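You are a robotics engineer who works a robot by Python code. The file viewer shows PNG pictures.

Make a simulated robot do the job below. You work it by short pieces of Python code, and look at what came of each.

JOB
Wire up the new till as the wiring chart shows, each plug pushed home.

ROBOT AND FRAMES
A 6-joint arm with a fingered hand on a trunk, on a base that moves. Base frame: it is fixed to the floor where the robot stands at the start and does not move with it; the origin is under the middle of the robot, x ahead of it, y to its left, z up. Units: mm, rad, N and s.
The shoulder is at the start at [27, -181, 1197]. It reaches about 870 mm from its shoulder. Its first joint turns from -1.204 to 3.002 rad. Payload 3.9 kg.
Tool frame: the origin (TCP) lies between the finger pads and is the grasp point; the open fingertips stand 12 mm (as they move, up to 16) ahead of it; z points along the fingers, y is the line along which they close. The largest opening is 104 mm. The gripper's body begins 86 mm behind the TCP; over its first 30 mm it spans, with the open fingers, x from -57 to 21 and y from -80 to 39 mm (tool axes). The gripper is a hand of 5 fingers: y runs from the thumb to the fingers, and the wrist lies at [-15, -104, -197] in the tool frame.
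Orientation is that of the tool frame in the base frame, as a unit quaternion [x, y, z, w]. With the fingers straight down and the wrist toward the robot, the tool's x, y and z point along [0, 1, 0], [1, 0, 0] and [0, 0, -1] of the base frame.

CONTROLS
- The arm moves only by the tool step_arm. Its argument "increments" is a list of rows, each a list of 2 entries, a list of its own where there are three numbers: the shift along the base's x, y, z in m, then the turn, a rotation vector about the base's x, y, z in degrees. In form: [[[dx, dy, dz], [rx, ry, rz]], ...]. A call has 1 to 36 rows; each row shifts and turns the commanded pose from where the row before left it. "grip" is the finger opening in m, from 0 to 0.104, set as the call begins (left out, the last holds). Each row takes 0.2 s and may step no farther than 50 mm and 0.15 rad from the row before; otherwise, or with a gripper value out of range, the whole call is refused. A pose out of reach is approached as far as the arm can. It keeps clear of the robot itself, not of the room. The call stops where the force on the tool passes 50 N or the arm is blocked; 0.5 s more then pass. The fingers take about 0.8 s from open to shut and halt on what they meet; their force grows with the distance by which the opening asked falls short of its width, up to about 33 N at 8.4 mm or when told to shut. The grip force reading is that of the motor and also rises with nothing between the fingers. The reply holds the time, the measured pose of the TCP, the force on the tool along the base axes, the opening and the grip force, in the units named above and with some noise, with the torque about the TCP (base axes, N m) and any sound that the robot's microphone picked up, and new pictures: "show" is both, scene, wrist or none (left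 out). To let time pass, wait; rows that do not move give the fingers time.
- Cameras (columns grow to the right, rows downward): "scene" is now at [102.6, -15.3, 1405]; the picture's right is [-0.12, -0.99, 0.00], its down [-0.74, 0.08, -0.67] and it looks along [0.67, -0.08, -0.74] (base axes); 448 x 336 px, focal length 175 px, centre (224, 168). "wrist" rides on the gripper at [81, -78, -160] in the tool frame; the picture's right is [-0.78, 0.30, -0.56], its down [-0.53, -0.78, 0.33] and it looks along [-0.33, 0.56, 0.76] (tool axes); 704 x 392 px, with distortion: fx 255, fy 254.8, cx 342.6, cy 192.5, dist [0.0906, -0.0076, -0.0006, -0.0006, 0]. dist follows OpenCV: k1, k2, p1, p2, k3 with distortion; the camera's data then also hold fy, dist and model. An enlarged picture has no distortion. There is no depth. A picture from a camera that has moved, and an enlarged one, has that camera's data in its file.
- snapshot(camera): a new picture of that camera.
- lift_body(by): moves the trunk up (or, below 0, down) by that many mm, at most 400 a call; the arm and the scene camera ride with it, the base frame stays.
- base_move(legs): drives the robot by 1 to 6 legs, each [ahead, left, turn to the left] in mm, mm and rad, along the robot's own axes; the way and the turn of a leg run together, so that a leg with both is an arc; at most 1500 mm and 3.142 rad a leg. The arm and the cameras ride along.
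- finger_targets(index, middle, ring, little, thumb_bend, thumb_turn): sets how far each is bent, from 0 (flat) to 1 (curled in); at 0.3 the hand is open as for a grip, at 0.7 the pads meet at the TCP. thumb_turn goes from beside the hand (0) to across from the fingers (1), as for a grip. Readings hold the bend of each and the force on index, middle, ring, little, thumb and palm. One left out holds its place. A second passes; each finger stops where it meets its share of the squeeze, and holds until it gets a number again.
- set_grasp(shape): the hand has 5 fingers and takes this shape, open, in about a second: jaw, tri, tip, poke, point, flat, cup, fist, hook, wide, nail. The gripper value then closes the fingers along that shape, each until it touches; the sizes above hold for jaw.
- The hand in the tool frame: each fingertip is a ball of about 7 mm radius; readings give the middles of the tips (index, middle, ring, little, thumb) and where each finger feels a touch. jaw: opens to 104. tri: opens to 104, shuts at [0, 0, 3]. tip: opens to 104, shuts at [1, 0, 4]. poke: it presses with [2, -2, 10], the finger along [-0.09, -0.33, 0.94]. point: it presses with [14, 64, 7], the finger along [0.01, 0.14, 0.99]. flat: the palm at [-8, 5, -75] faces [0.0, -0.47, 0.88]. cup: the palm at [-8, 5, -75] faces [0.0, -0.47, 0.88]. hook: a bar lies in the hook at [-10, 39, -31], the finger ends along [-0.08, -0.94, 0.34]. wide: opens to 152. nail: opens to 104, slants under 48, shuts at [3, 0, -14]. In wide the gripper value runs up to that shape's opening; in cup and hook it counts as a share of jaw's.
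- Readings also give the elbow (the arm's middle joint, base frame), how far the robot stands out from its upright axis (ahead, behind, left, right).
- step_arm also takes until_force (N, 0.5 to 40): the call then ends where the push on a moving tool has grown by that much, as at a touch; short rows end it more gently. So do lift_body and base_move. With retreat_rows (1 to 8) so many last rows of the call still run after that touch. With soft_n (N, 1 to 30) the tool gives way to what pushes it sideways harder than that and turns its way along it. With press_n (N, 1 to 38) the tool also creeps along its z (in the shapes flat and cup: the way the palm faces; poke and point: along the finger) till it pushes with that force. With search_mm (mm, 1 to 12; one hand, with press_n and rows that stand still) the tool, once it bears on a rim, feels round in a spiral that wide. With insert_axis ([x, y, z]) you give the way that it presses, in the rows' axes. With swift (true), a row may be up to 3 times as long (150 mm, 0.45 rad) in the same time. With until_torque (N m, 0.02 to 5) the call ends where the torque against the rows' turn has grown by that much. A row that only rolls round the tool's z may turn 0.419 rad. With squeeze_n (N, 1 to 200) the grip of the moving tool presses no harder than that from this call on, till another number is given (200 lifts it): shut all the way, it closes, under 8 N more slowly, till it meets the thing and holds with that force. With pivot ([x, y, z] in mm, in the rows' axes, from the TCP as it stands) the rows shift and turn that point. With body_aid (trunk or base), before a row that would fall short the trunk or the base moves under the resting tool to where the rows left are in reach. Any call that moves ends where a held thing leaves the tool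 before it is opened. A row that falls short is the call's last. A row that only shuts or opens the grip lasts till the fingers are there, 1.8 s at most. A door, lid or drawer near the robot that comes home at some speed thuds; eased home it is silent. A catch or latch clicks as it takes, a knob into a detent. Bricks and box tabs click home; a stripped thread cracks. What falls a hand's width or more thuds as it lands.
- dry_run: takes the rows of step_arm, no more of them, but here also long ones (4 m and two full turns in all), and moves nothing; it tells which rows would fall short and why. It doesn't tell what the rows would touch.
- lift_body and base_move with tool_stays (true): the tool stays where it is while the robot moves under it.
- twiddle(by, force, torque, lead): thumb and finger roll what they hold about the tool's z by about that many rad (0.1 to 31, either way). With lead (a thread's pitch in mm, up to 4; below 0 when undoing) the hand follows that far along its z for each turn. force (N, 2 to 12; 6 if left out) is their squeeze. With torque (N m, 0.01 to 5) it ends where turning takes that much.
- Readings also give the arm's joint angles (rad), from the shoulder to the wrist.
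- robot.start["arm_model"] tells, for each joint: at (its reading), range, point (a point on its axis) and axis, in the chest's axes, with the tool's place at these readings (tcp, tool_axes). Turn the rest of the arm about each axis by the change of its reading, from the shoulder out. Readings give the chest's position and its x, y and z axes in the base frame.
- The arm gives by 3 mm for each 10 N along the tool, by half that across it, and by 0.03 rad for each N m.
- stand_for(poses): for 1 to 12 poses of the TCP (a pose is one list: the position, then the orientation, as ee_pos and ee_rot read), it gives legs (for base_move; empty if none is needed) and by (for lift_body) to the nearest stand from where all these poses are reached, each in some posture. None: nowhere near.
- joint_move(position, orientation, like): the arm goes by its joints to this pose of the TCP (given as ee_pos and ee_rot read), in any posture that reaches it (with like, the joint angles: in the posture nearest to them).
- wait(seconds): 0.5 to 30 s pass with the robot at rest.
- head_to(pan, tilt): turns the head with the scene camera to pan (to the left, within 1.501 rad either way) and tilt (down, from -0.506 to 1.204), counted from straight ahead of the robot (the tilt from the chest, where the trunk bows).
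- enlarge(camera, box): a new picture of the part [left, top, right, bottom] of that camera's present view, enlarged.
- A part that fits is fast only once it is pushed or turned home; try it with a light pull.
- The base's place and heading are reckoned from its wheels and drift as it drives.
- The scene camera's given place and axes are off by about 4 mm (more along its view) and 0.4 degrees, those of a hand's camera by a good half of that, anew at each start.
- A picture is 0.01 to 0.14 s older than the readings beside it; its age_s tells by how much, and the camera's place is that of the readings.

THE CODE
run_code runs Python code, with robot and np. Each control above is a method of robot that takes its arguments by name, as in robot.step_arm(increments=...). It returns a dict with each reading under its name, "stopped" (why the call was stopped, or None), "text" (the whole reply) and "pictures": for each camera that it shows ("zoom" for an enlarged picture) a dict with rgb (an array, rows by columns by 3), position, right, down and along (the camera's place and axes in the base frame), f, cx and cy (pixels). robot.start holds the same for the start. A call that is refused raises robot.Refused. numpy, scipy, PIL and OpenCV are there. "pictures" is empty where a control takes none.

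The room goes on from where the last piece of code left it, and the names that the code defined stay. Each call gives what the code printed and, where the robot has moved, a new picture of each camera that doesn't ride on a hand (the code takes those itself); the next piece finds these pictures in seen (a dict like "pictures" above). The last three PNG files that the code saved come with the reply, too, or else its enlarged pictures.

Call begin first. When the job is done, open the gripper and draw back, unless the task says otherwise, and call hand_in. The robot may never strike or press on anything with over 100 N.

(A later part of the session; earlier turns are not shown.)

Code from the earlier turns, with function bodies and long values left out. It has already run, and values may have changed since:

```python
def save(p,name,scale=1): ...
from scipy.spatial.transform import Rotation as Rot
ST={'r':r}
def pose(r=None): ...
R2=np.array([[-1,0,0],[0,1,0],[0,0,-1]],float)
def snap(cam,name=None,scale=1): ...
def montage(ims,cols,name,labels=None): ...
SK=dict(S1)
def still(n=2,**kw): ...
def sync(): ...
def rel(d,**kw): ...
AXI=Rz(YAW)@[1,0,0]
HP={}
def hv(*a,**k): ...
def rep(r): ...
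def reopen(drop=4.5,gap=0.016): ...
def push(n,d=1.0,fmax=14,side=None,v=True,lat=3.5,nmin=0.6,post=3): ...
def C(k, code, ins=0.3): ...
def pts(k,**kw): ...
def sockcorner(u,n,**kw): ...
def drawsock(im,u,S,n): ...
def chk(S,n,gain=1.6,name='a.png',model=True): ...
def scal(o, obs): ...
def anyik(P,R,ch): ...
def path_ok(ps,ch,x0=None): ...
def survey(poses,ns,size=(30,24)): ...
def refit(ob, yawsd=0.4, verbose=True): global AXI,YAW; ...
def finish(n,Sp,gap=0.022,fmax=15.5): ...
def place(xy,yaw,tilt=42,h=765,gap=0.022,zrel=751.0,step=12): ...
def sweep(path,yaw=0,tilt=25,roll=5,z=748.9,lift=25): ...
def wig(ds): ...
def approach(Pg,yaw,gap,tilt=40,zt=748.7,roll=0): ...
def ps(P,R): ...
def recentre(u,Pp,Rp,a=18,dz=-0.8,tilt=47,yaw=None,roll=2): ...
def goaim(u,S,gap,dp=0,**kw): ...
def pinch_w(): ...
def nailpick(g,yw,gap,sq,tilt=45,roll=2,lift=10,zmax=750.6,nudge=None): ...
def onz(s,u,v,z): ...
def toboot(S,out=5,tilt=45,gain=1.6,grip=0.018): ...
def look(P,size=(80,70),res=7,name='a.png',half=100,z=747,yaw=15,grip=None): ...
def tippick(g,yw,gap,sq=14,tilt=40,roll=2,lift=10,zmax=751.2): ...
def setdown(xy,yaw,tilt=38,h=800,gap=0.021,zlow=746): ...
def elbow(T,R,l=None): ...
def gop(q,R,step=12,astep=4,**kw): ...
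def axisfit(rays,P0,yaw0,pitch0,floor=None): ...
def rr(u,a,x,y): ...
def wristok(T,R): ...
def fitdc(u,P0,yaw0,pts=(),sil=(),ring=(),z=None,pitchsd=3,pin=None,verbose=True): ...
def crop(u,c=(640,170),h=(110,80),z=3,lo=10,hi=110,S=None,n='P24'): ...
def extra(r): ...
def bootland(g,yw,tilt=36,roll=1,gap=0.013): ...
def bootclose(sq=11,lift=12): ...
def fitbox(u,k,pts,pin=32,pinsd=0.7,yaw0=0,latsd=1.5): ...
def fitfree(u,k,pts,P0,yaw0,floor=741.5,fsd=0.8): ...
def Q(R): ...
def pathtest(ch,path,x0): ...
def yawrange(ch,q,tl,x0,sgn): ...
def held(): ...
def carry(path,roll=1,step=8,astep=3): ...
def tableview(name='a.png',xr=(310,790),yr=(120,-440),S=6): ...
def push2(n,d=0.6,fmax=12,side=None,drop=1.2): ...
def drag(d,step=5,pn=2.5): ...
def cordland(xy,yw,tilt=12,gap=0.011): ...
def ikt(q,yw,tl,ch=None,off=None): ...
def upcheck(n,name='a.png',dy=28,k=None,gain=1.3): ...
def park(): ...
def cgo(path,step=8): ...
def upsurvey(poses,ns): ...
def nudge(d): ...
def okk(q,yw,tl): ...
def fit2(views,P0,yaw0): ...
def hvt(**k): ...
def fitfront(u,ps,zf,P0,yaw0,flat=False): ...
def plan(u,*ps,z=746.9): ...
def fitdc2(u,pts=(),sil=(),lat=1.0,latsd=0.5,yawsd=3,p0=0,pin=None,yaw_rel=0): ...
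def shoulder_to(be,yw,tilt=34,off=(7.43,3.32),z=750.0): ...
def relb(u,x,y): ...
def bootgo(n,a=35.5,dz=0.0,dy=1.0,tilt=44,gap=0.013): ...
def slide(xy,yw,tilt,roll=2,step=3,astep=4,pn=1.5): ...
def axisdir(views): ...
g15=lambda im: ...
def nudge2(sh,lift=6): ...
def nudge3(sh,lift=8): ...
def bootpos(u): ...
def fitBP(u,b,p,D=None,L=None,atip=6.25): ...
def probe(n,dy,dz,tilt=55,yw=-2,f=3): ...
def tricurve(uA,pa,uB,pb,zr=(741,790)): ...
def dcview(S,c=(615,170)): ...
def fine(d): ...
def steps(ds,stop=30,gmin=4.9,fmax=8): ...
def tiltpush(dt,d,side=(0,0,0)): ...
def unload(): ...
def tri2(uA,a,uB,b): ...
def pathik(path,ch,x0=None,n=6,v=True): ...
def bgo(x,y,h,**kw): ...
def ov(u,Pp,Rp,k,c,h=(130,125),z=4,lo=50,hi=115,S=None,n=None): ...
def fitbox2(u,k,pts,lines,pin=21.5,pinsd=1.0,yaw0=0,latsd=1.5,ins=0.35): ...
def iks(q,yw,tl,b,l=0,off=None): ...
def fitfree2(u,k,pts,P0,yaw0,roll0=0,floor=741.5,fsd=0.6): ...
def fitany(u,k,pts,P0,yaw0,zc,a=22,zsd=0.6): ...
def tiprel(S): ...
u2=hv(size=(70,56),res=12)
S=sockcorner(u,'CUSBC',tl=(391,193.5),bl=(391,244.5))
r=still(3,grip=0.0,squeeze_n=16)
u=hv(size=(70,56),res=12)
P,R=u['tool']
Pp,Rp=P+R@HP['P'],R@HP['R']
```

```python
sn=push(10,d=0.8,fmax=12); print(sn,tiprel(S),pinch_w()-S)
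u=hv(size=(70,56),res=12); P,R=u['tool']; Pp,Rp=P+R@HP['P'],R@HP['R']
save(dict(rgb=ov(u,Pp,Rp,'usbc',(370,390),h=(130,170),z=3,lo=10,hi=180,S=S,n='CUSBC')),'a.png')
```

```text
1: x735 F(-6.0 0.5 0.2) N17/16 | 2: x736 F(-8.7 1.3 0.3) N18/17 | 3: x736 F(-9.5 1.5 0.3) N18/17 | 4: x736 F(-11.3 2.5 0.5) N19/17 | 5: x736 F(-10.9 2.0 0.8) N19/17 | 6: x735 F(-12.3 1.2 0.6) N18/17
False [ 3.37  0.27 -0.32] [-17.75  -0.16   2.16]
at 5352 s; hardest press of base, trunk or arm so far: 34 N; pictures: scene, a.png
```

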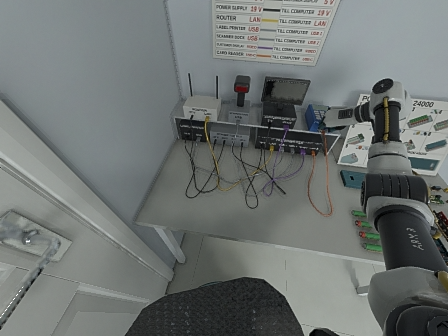

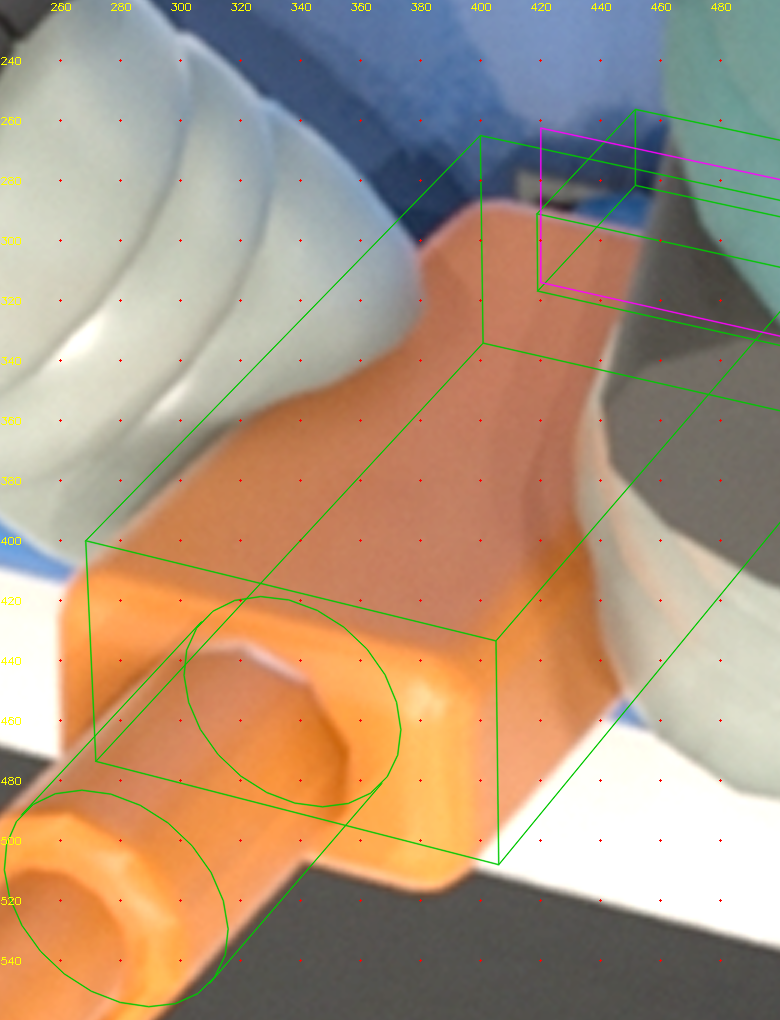

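```python
push(4,d=-1.6,fmax=30,nmin=0,lat=9); print(tiprel(S))
if ST['r']['mean force'][0]<-0.8: push(1,d=-1.5,fmax=30,nmin=0)
u=hv(size=(70,56),res=12); P,R=u['tool']; Pp,Rp=P+R@HP['P'],R@HP['R']; print(tiprel(S),ST['r']['finger forces'])
save(dict(rgb=ov(u,Pp,Rp,'usbc',(370,390),h=(130,170),z=3,lo=10,hi=180,S=S,n='CUSBC')),'a.png'); save(dict(rgb=crop(u,c=(425,280),h=(55,45),z=8,lo=10,hi=140)),'b.png')
```

```text
1: x735 F(-10.3 0.8 0.3) N17/17 | 2: x734 F(-7.9 0.3 0.0) N17/17 | 3: x735 F(-5.4 -0.1 -0.2) N16/16 | 4: x734 F(-2.4 -0.4 -0.2) N16/16
[ 2.31 -0.78  0.62]
1: x733 F(0.0 -0.2 -0.3) N8/8
[0.59 0.83 0.77] [8.0, 0.0, 0.1, 0.0, 7.8, 0.0]
at 5358 s; hardest press of base, trunk or arm so far: 34 N; pictures: scene, a.png, b.png
```

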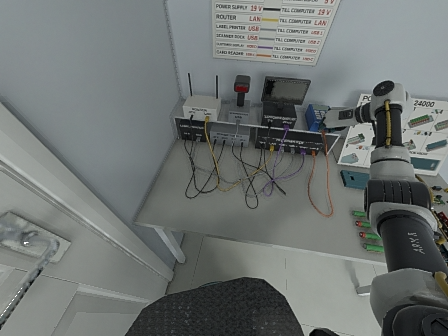

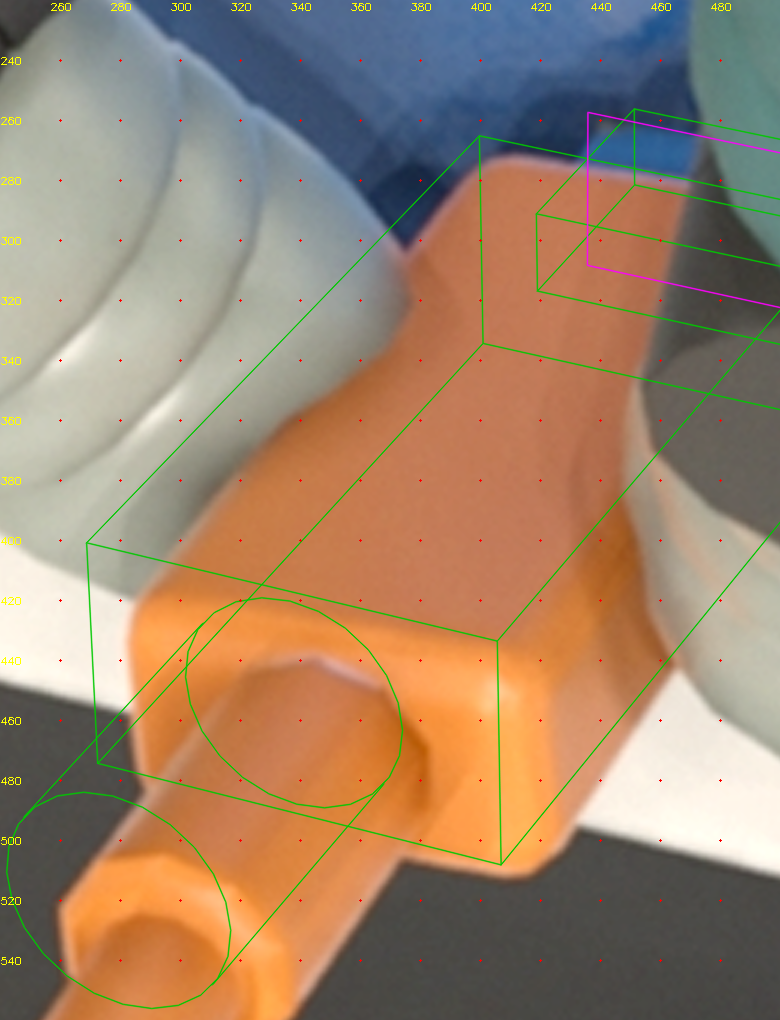

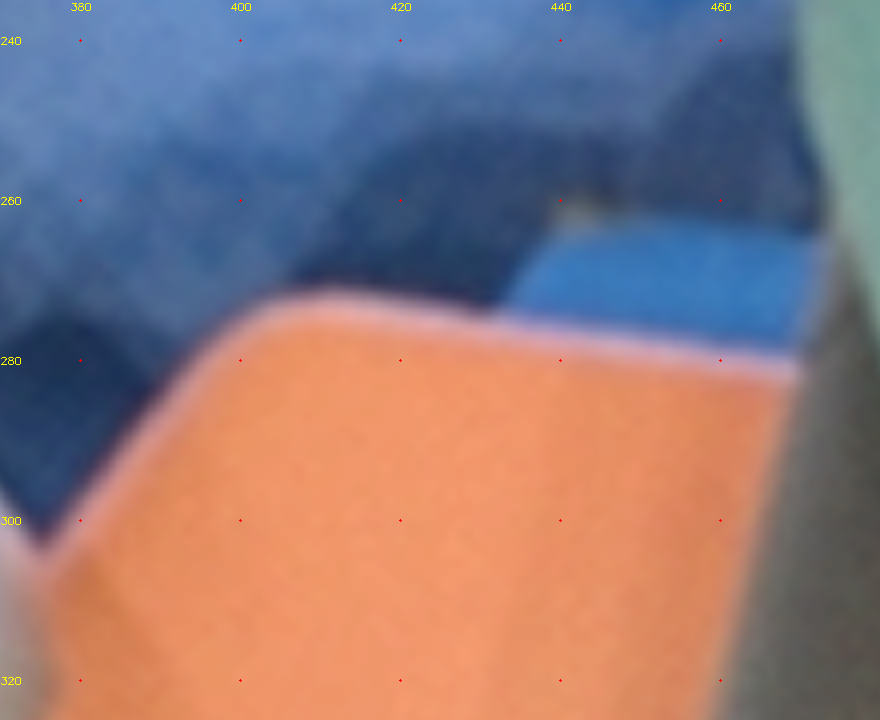

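```python
Pp,Rp=fitbox2(u,'usbc',pts('usbc',ftl=(404,272),rtl=(285,421),rtr=(414,442),rbr=(416,512),Ttl=(442,263),boot=(300,542),base=(345,476)),[('ftl','ftr',[(412,271.5),(468,279.5)]),('rbl','rbr',[(375,506),(408,512)]),('rbr','fbr',[(428,502),(463,446)])],pin=13.5,pinsd=0.6)
S2=sockcorner(u,'CUSBC',tl=(438.5,259.5)); print(tiprel(S2))
# depth: the tip is about 0.4 mm off the face now
dx=float(tiprel(S2)@AXI)+0.4; print('face is at',dx)
SK['CUSBC']=SK['CUSBC']+AXI*dx; S=sockcorner(u,'CUSBC',tl=(438.5,259.5)); print(tiprel(S))
rel(-AXI*2,step=2); u=hv(size=(70,56),res=12)
r=goaim(u,S+[0,-1.5,-1.0],2.5,dp=3.5); rep(r); print(Rot.from_matrix(pose()[1]@R2.T).as_euler('ZYX',degrees=True),tiprel(S))
u=hv(size=(70,56),res=12); P,R=u['tool']; Pp,Rp=P+R@HP['P'],R@HP['R']
save(dict(rgb=ov(u,Pp,Rp,'usbc',(380,380),h=(130,170),z=3,lo=10,hi=180,S=S,n='CUSBC')),'a.png')
```

```text
plug front [ 747.81 -314.21  894.23] ypr [ 0.63  4.79 -2.15] pinch in plug [-13.29  -0.66   5.03] res [-1.8  0.2 -0.5  0.5  0.2  1.2  1.   0.1  1.2 -1.4 -0.4  0.4  1.2 -1.5 -1.6 -0.5  1.  -0.2  0.4 -0.7  0.3 -1.1 -0.2 -0.3  0. ]
socket [[ 0.   -1.43  0.53]]
[1.05 1.79 1.21]
face is at 1.3894533842781969
socket [[ 0.   -0.81 -0.25]]
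[-0.33  1.22  1.99]
pos [730.1, -313.8, 899.7] F [0.3, -0.6, -0.8] gap 5.5 ff [7.9, 0.0, 0.0, 0.1, 8.1] mid [ 731.73 -315.22  896.27] touch: [[1.5, 4.6, 4.3], -, -, -, [1.8, -7.3, 4.1]] 
[ -9.51 -29.7    4.08] [-2.27 -0.5   0.99]
at 5361 s; hardest press of base, trunk or arm so far: 34 N; pictures: scene, a.png
```

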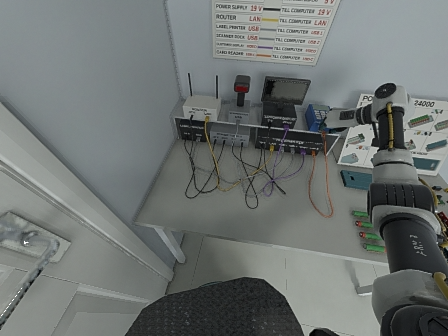

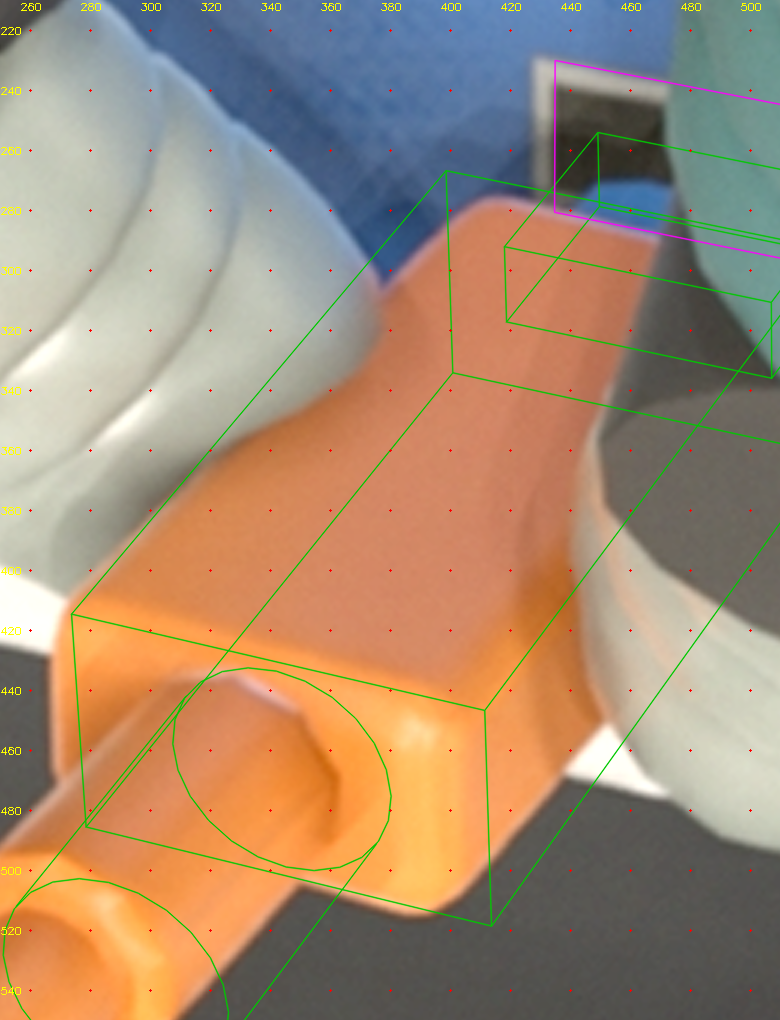

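```python
Pp,Rp=fitbox2(u,'usbc',pts('usbc',ftl=(411,276),rtl=(270,412),rtr=(394,443),rbr=(393,515),Ttl=(449,271),boot=(271,530),base=(325,472)),[('ftl','ftr',[(418,276),(467,289)]),('rbl','rbr',[(350,505),(386,515)]),('rbr','fbr',[(405,507),(450,452)])],pin=13.5,pinsd=0.6)
S=sockcorner(u,'CUSBC',tl=(428,229)); print(tiprel(S))
r=goaim(u,S+[0,-0.3,0],1.8,dp=1.5); rep(r); print(Rot.from_matrix(pose()[1]@R2.T).as_euler('ZYX',degrees=True),tiprel(S))
u=hv(size=(70,56),res=12); P,R=u['tool']; Pp,Rp=P+R@HP['P'],R@HP['R']
save(dict(rgb=ov(u,Pp,Rp,'usbc',(380,380),h=(130,170),z=3,lo=10,hi=180,S=S,n='CUSBC')),'a.png'); save(dict(rgb=crop(u,c=(435,265),h=(55,45),z=8,lo=10,hi=140)),'b.png')
```

```text
plug front [ 745.16 -315.59  891.77] ypr [-4.84  2.59  1.75] pinch in plug [-13.21  -1.35   4.56] res [-2.1  0.  -0.3  0.2  0.5  1.6  0.7  0.1  1.6 -1.2 -0.5  0.8  1.3 -1.5 -1.6  0.2  1.3 -0.6  0.6 -0.9  0.5 -1.6  0.2 -0.2 -0.3]
socket [[ 0.   -0.2  -0.27]]
[-2.7  -1.75 -0.01]
pos [731.2, -314.6, 898.9] F [-0.8, 0.0, -0.1] gap 5.5 ff [8.0, 0.0, 0.0, 0.1, 8.0] mid [ 732.82 -316.02  895.47] touch: [[-0.2, 4.8, 4.0], -, -, -, [0.4, -7.8, 3.9]] 
[ -5.63 -28.54   2.14] [-1.61 -1.46 -0.99]
at 5362 s; hardest press of base, trunk or arm so far: 34 N; pictures: scene, a.png, b.png
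```

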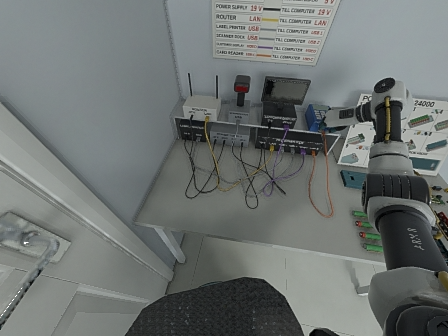

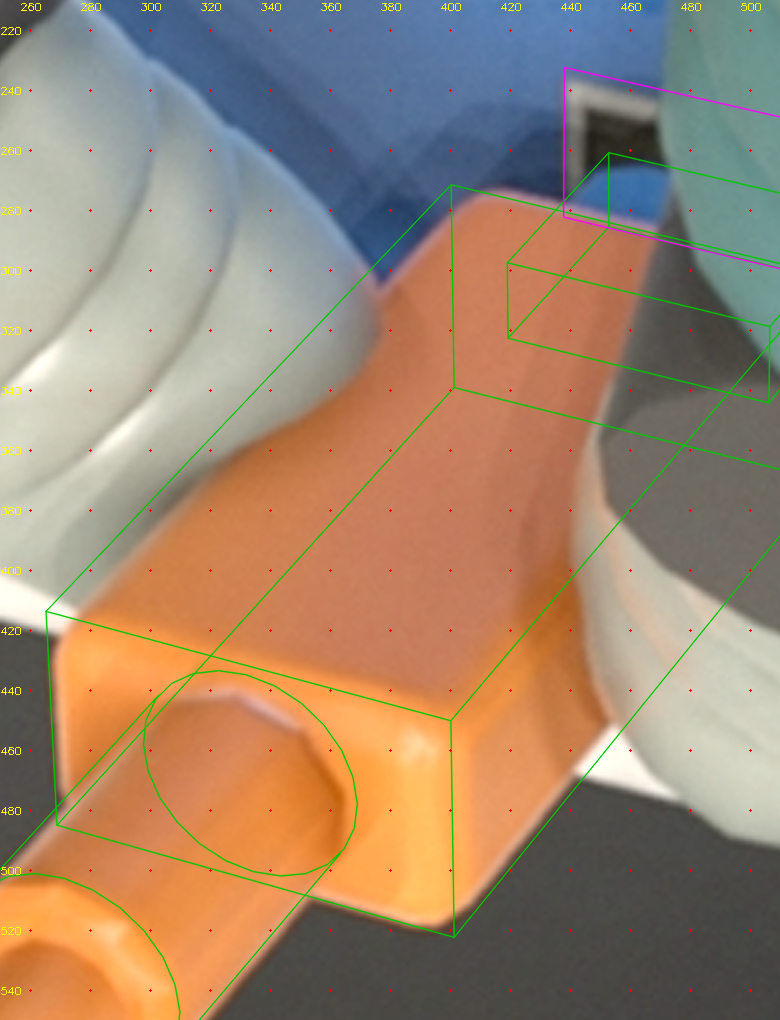

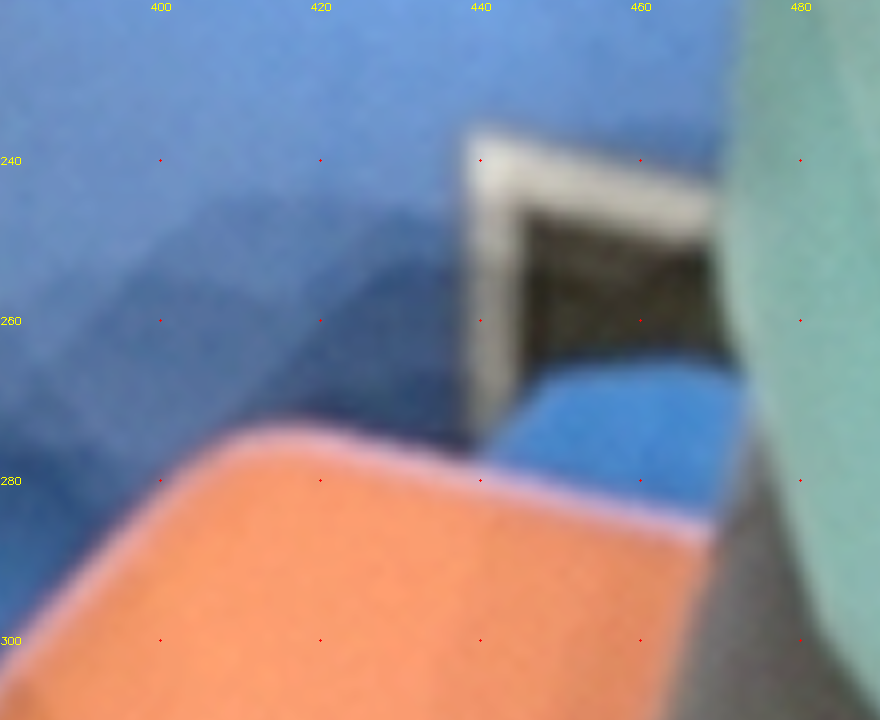

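```python
fine([0.3,0.9,0.0]); u0=hv(size=(70,56),res=12)
sn=push(7,d=0.6,fmax=3); print(tiprel(S))
u=hv(size=(70,56),res=12); montage([crop(x,c=(425,275),h=(55,45),z=8,lo=10,hi=140) for x in (u0,u)],2,'b.png')
```

```text
F [0.2, -0.22, -0.01] [7.9, 0.0, 0.0, 0.0, 8.1] 5.5 
1: x733 F(0.3 -0.0 -0.2) N8/8 | 2: x733 F(-0.1 -0.1 0.0) N8/8 | 3: x733 F(-0.3 0.2 -0.4) N8/8 | 4: x733 F(0.1 -0.7 -0.2) N8/8 | 5: x734 F(-1.5 0.2 0.1) N8/8 | 6: x734 F(-1.5 -0.2 -0.2) N8/8 | 7: x735 F(-1.8 -0.1 0.1) N17/15
[ 1.98  0.91 -1.94]
at 5371 s; hardest press of base, trunk or arm so far: 34 N; pictures: scene, b.png
```

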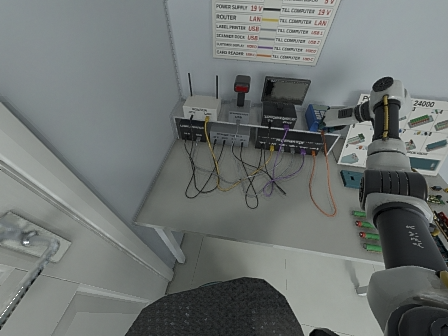

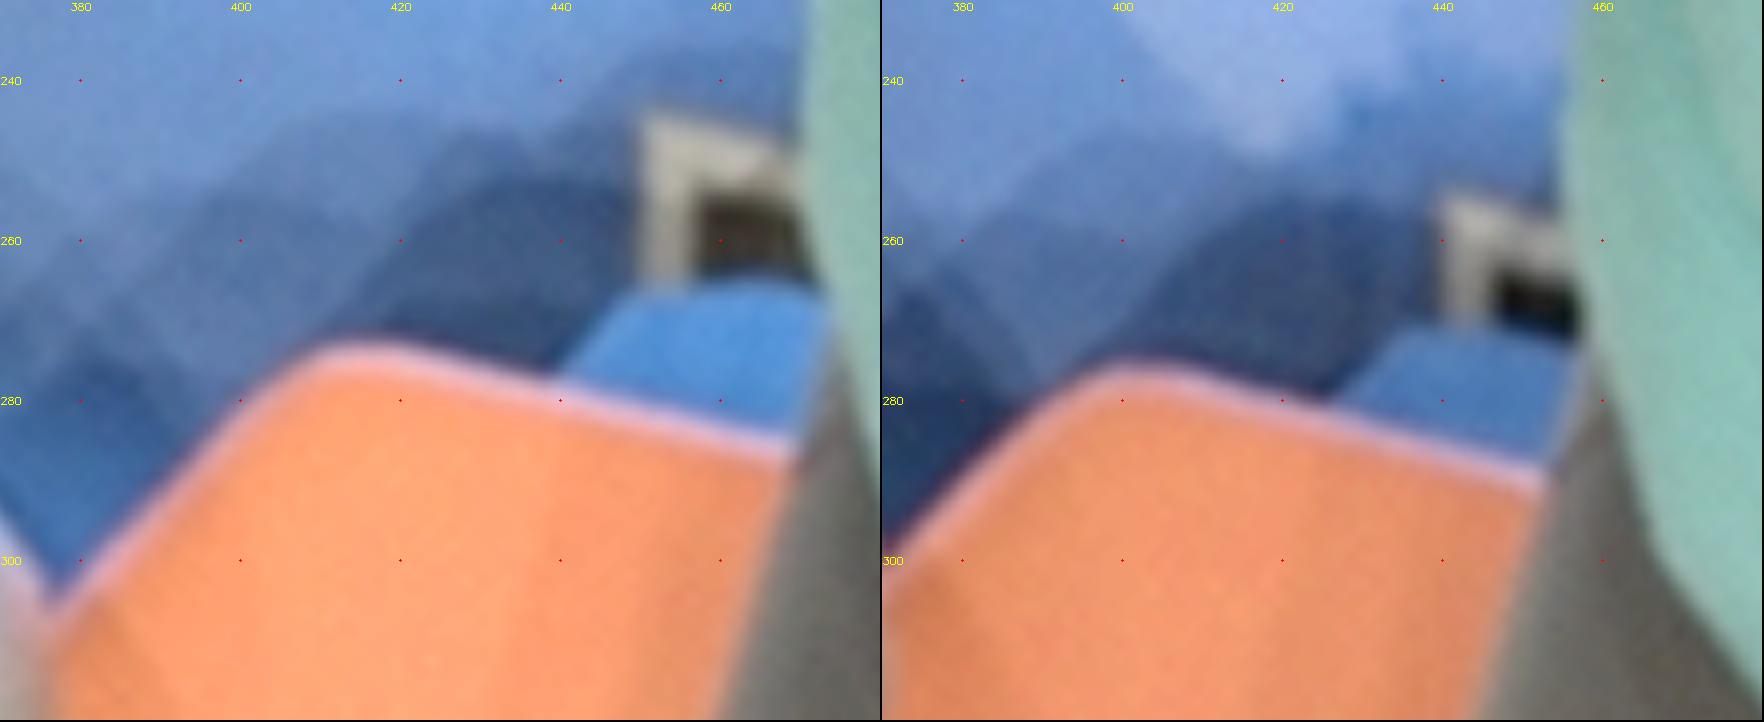

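```python
fine([0,-1.0,0.2]); u0=hv(size=(70,56),res=12)
sn=push(3,d=0.6,fmax=4); print(tiprel(S))
u=hv(size=(70,56),res=12); montage([crop(x,c=(415,280),h=(55,45),z=8,lo=10,hi=140) for x in (u0,u)],2,'b.png')
```

```text
F [-1.34, 1.9, -0.64] [16.0, 0.0, 0.1, 0.1, 14.6] 4.7 
1: x736 F(-0.7 1.0 -0.5) N8/7 | 2: x736 F(-0.7 0.7 -0.5) N8/7 | 3: x736 F(-2.8 1.9 -0.2) N18/16
[ 2.78  0.01 -1.44]
at 5378 s; hardest press of base, trunk or arm so far: 34 N; pictures: scene, b.png
```

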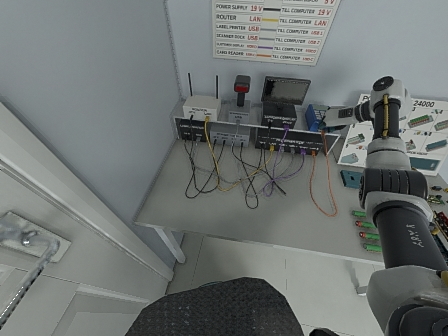

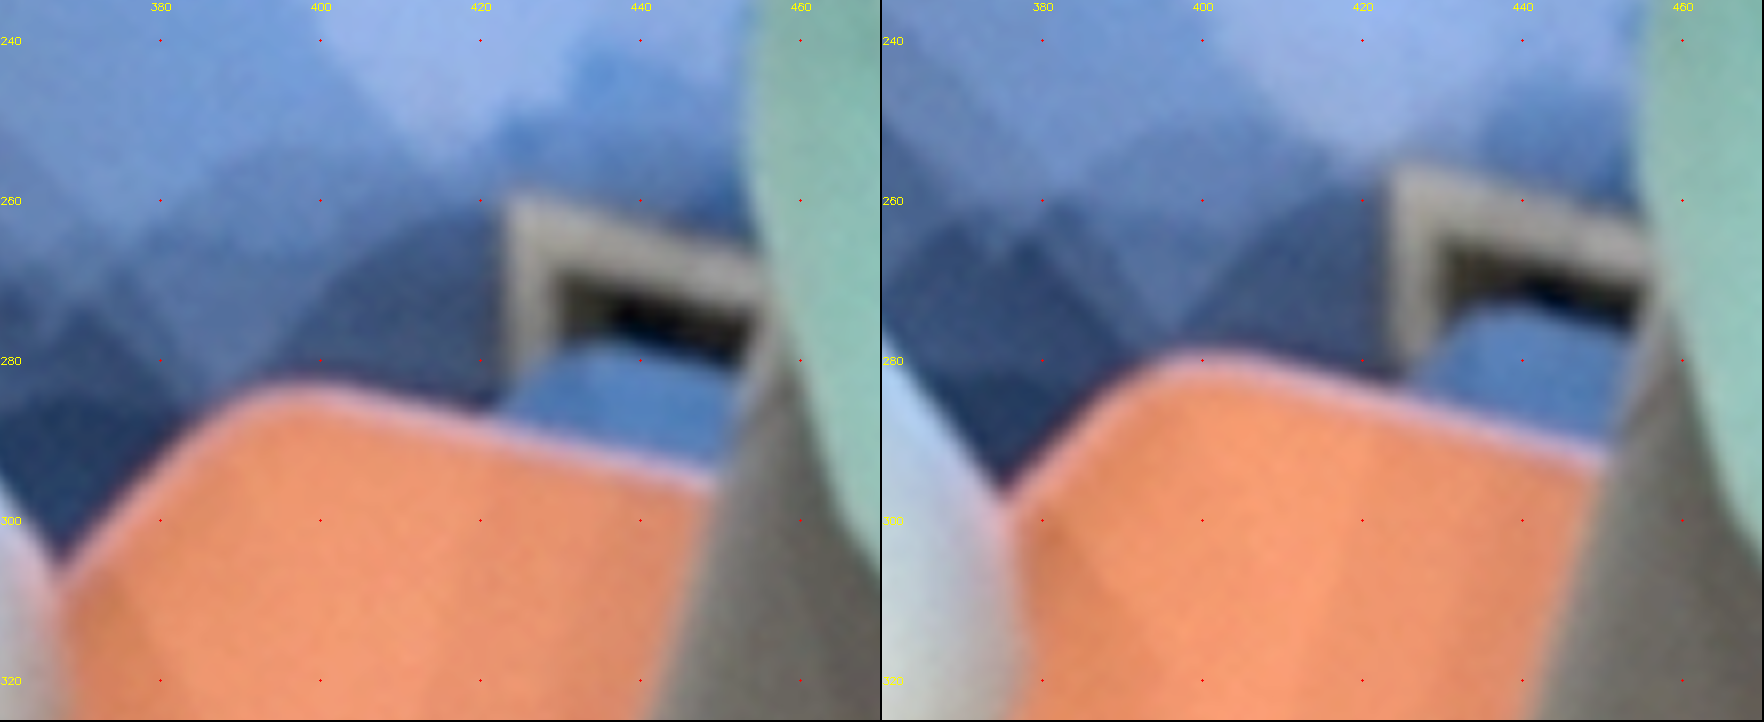

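```python
sn=push(2,d=0.7,fmax=7,side=[0,0.25,0]); sn=sn or push(4,d=0.7,fmax=7); print(sn,tiprel(S),pinch_w()-S)
u=hv(size=(70,56),res=12); P,R=u['tool']; Pp,Rp=P+R@HP['P'],R@HP['R']
save(dict(rgb=ov(u,Pp,Rp,'usbc',(370,390),h=(130,170),z=3,lo=10,hi=180,S=S,n='CUSBC')),'a.png'); save(dict(rgb=crop(u,c=(410,285),h=(55,45),z=8,lo=10,hi=140)),'b.png')
```

```text
1: x736 F(-3.0 1.4 0.2) N17/16 | 2: x738 F(-4.4 2.2 -0.3) N18/16
1: x738 F(-6.3 1.9 0.0) N18/16 | 2: x739 F(-8.2 2.1 0.3) N18/16
False [ 6.04 -0.29 -1.23] [-14.95   0.14   2.14]
at 5382 s; hardest press of base, trunk or arm so far: 34 N; pictures: scene, a.png, b.png
```

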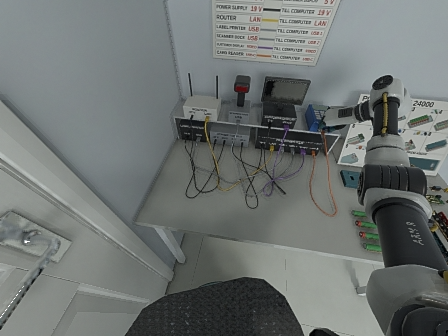

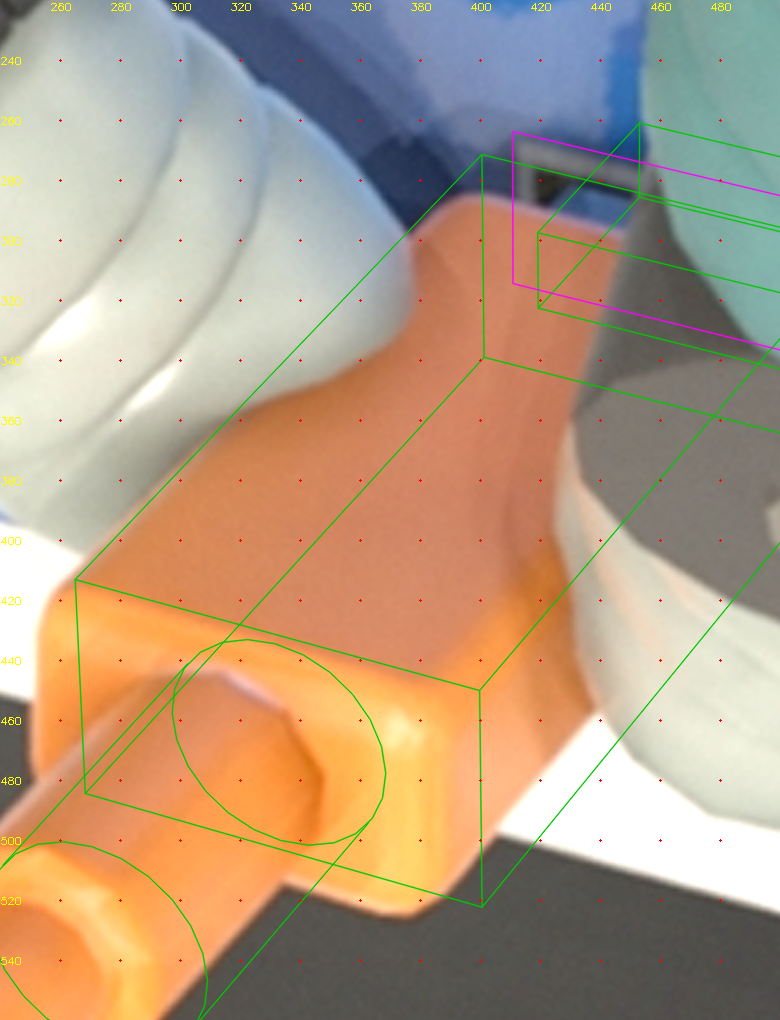

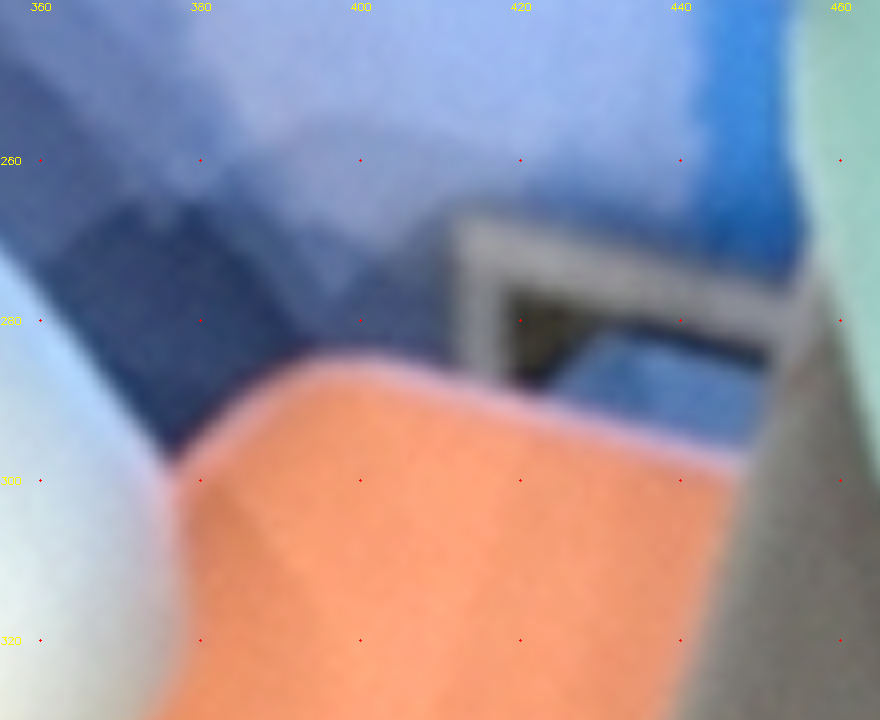

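```python
fine([0,0.7,0]); fine([0,0.7,0]); u=hv(size=(70,56),res=12); print(tiprel(S),pinch_w()-S)
P,R=u['tool']; Pp,Rp=P+R@HP['P'],R@HP['R']
save(dict(rgb=ov(u,Pp,Rp,'usbc',(370,390),h=(130,170),z=3,lo=10,hi=180,S=S,n='CUSBC')),'a.png'); save(dict(rgb=crop(u,c=(410,285),h=(55,45),z=8,lo=10,hi=140)),'b.png')
```

```text
F [-7.37, 0.51, 0.58] [16.9, 0.0, 0.0, 0.1, 16.7] 4.9 
F [-7.16, 0.05, 0.38] [16.6, 0.0, 0.0, 0.1, 16.8] 5.9 
[ 5.74 -0.45 -2.23] [-15.19  -0.7    1.75]
at 5384 s; hardest press of base, trunk or arm so far: 34 N; pictures: scene, a.png, b.png
```

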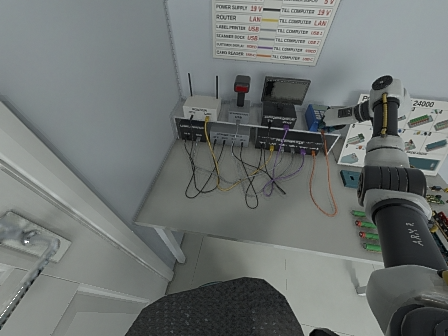

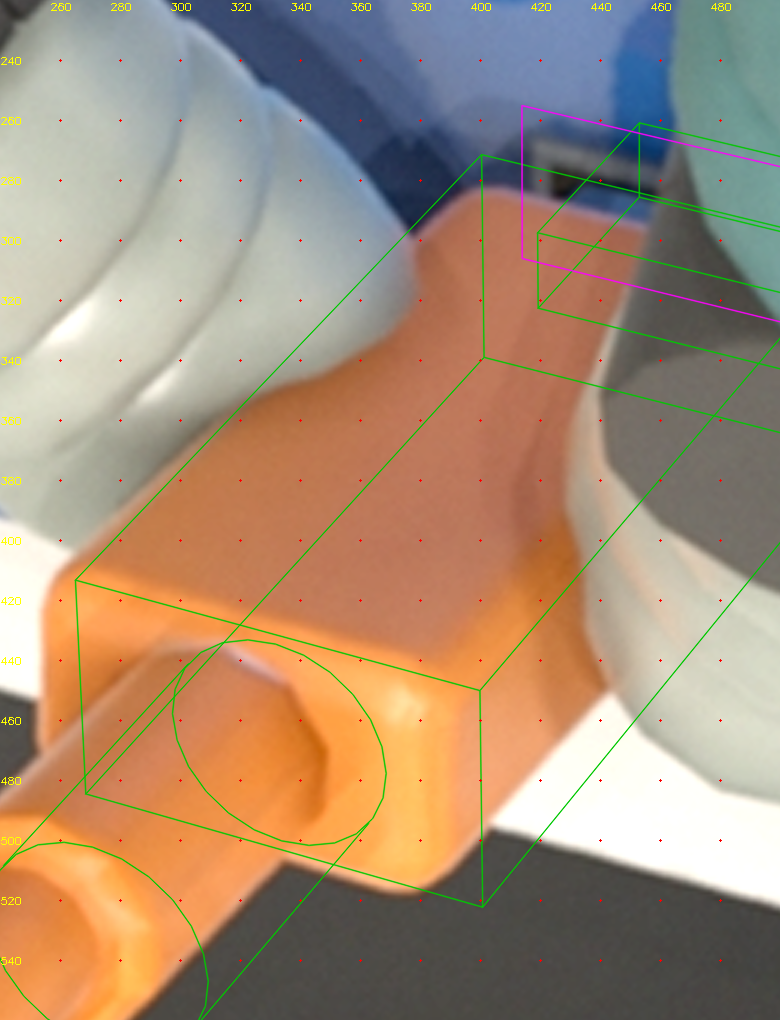

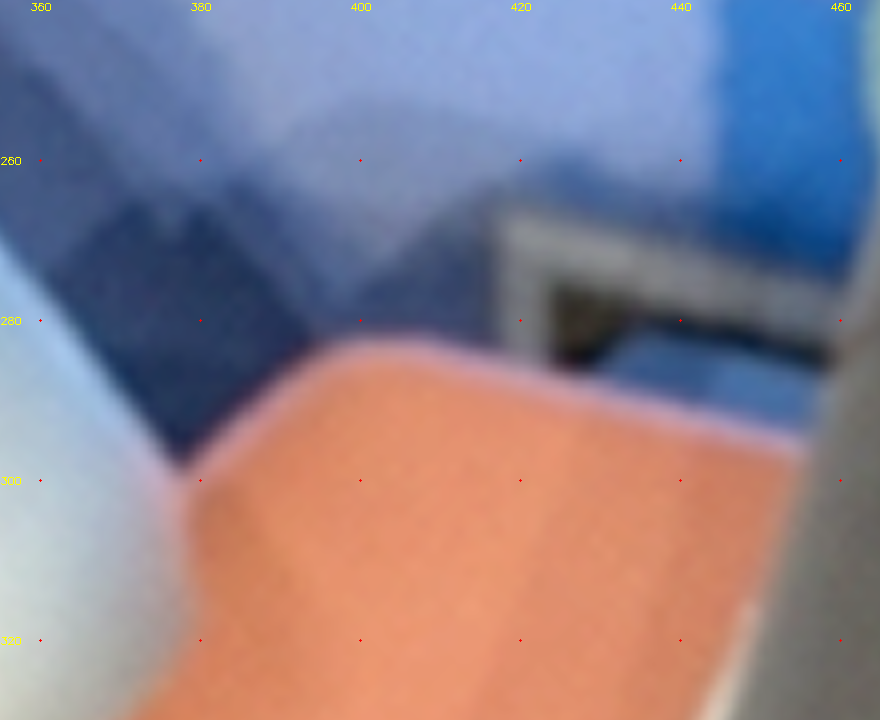

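```python
r=still(2,grip=0.0,squeeze_n=20)
sn=push(6,d=0.7,fmax=12); print(sn,tiprel(S),pinch_w()-S)
u=hv(size=(70,56),res=12); P,R=u['tool']; Pp,Rp=P+R@HP['P'],R@HP['R']
save(dict(rgb=ov(u,Pp,Rp,'usbc',(360,390),h=(130,170),z=3,lo=10,hi=180,S=S,n='CUSBC')),'a.png'); save(dict(rgb=crop(u,c=(410,285),h=(55,45),z=8,lo=10,hi=140)),'b.png')
```

```text
1: x739 F(-8.8 -0.2 0.5) N20/20 | 2: x739 F(-8.7 -0.8 0.4) N20/21 | 3: x739 F(-10.5 0.1 0.7) N21/21 | 4: x739 F(-10.8 0.2 0.9) N21/21 | 5: x741 F(-11.8 1.1 0.7) N22/21 | 6: x741 F(-11.6 1.6 0.5) N22/21
False [ 7.83  1.12 -0.48] [-13.25   0.65   4.03]
at 5391 s; hardest press of base, trunk or arm so far: 34 N; pictures: scene, a.png, b.png
```

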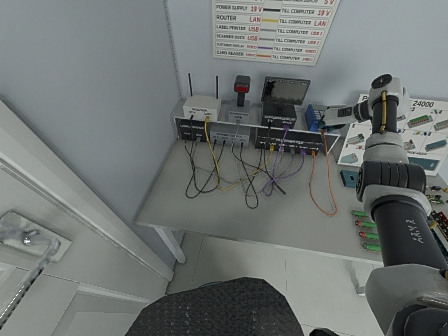

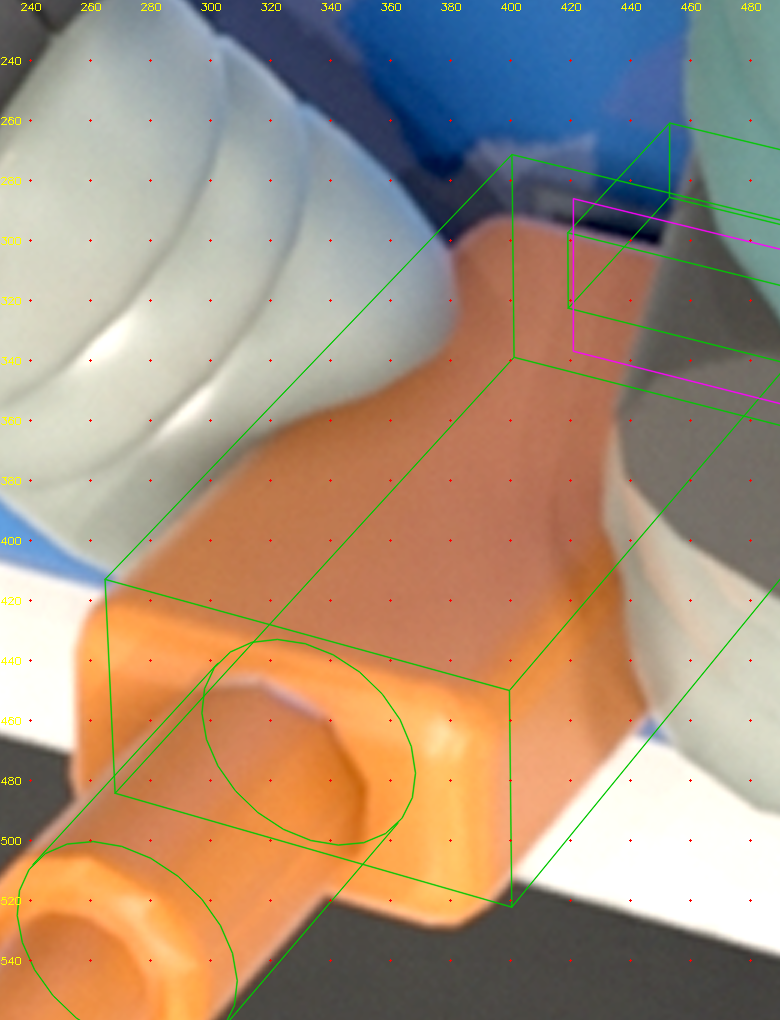

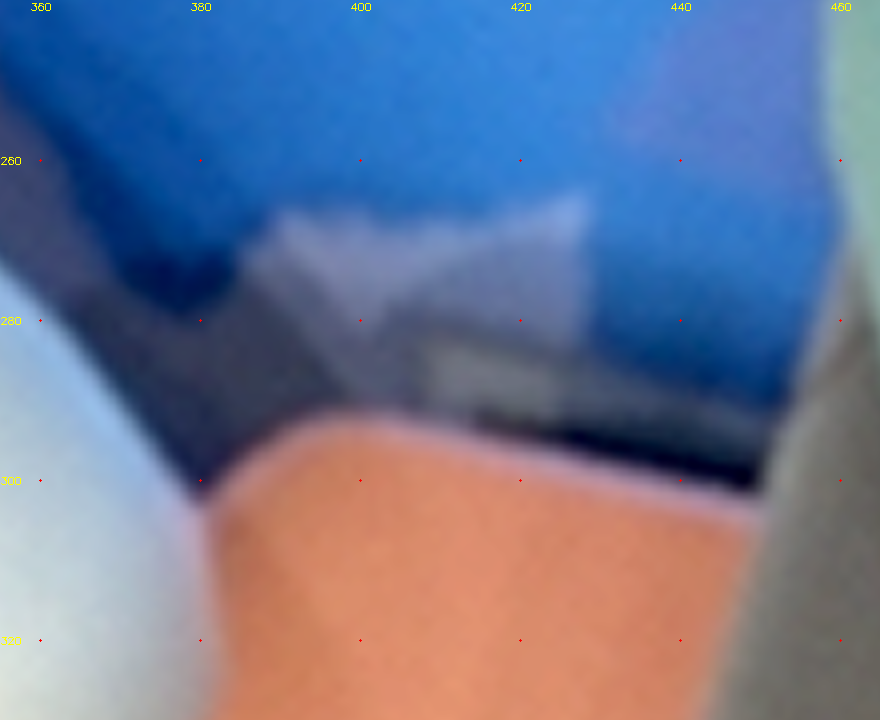

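```python
r=fine([0,0.6,0.3]); sn=any('heard' in e for e in extra(r))
sn=sn or push(7,d=0.7,fmax=15); print(sn,tiprel(S),pinch_w()-S)
u=hv(size=(70,56),res=12); P,R=u['tool']; Pp,Rp=P+R@HP['P'],R@HP['R']
save(dict(rgb=ov(u,Pp,Rp,'usbc',(360,390),h=(130,170),z=3,lo=10,hi=180,S=S,n='CUSBC')),'a.png'); save(dict(rgb=crop(u,c=(410,290),h=(55,45),z=8,lo=10,hi=140)),'b.png')
```

```text
F [-11.86, 0.36, 0.73] [21.2, 0.0, 0.0, 0.0, 21.1] 4.7 
1: x744 F(-9.1 0.1 0.3) N21/21 ['heard: snap'] | 2: x744 F(-9.2 -0.3 -0.1) N20/21 | 3: x744 F(-10.2 0.0 -0.6) N21/21 | 4: x744 F(-12.1 1.4 -0.4) N21/21
True [11.53  0.16 -1.58] [-9.56 -0.26  2.93]
at 5396 s; hardest press of base, trunk or arm so far: 34 N; pictures: scene, a.png, b.png
```

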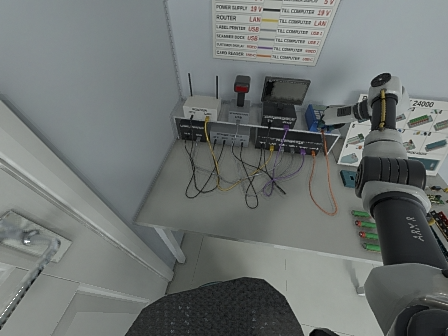

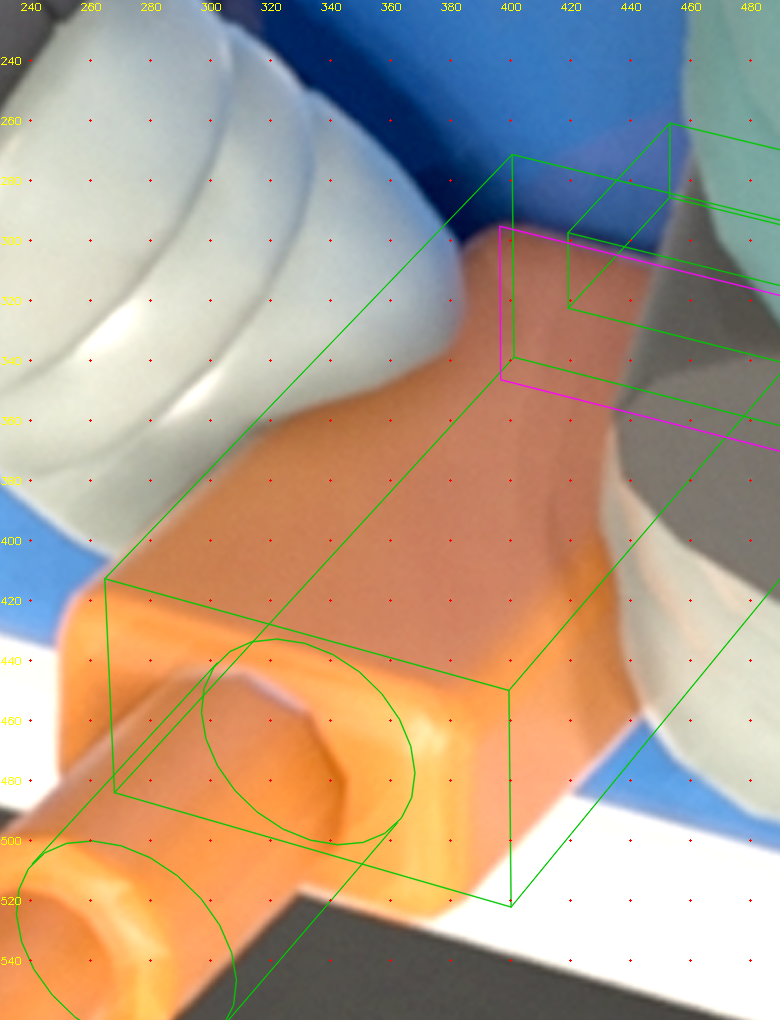

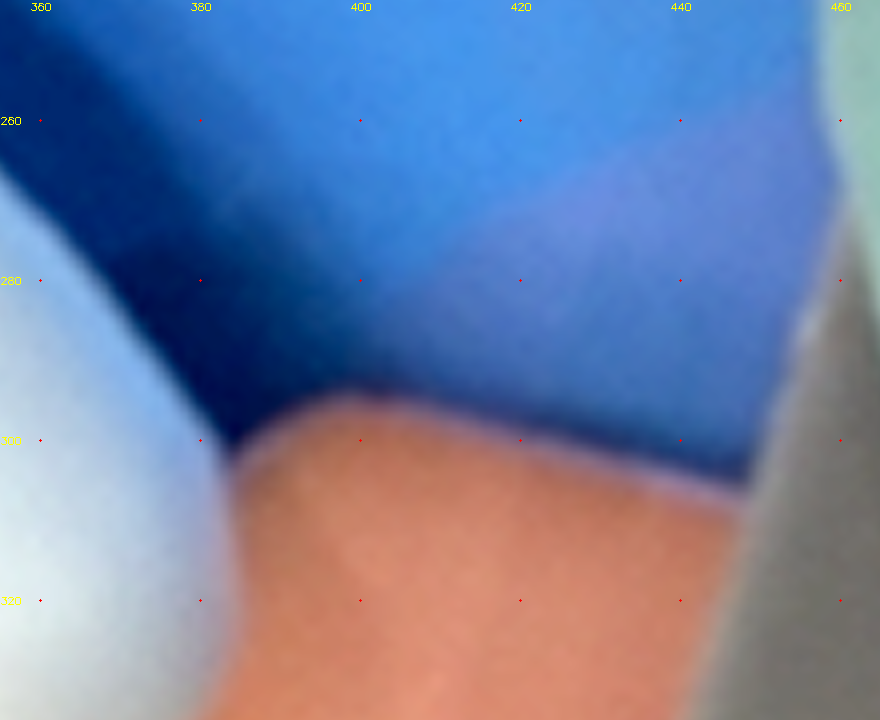

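```python
unload()
r=still(5,grip=0.022); rep(r); sync(); rel([-4,0,3],step=2); rel([-4,0,7],step=3); rel([-14,0,28],step=10)
im=upcheck('CUSBC',None,k='usbc',dy=28); p=snap('wrist','c.png',2)
if im is not None: save(dict(rgb=im),'a.png')
```

```text
unloaded [0.11, -2.52, -1.62]
pos [741.8, -311.5, 899.0] F [0.19, -0.53, -0.53] gap 23.4 ff [0.1, 0.1, 0.1, 0.0, 0.0] mid [ 743.57 -311.75  895.92]
at 5406 s; hardest press of base, trunk or arm so far: 34 N; pictures: scene, c.png, a.png
```

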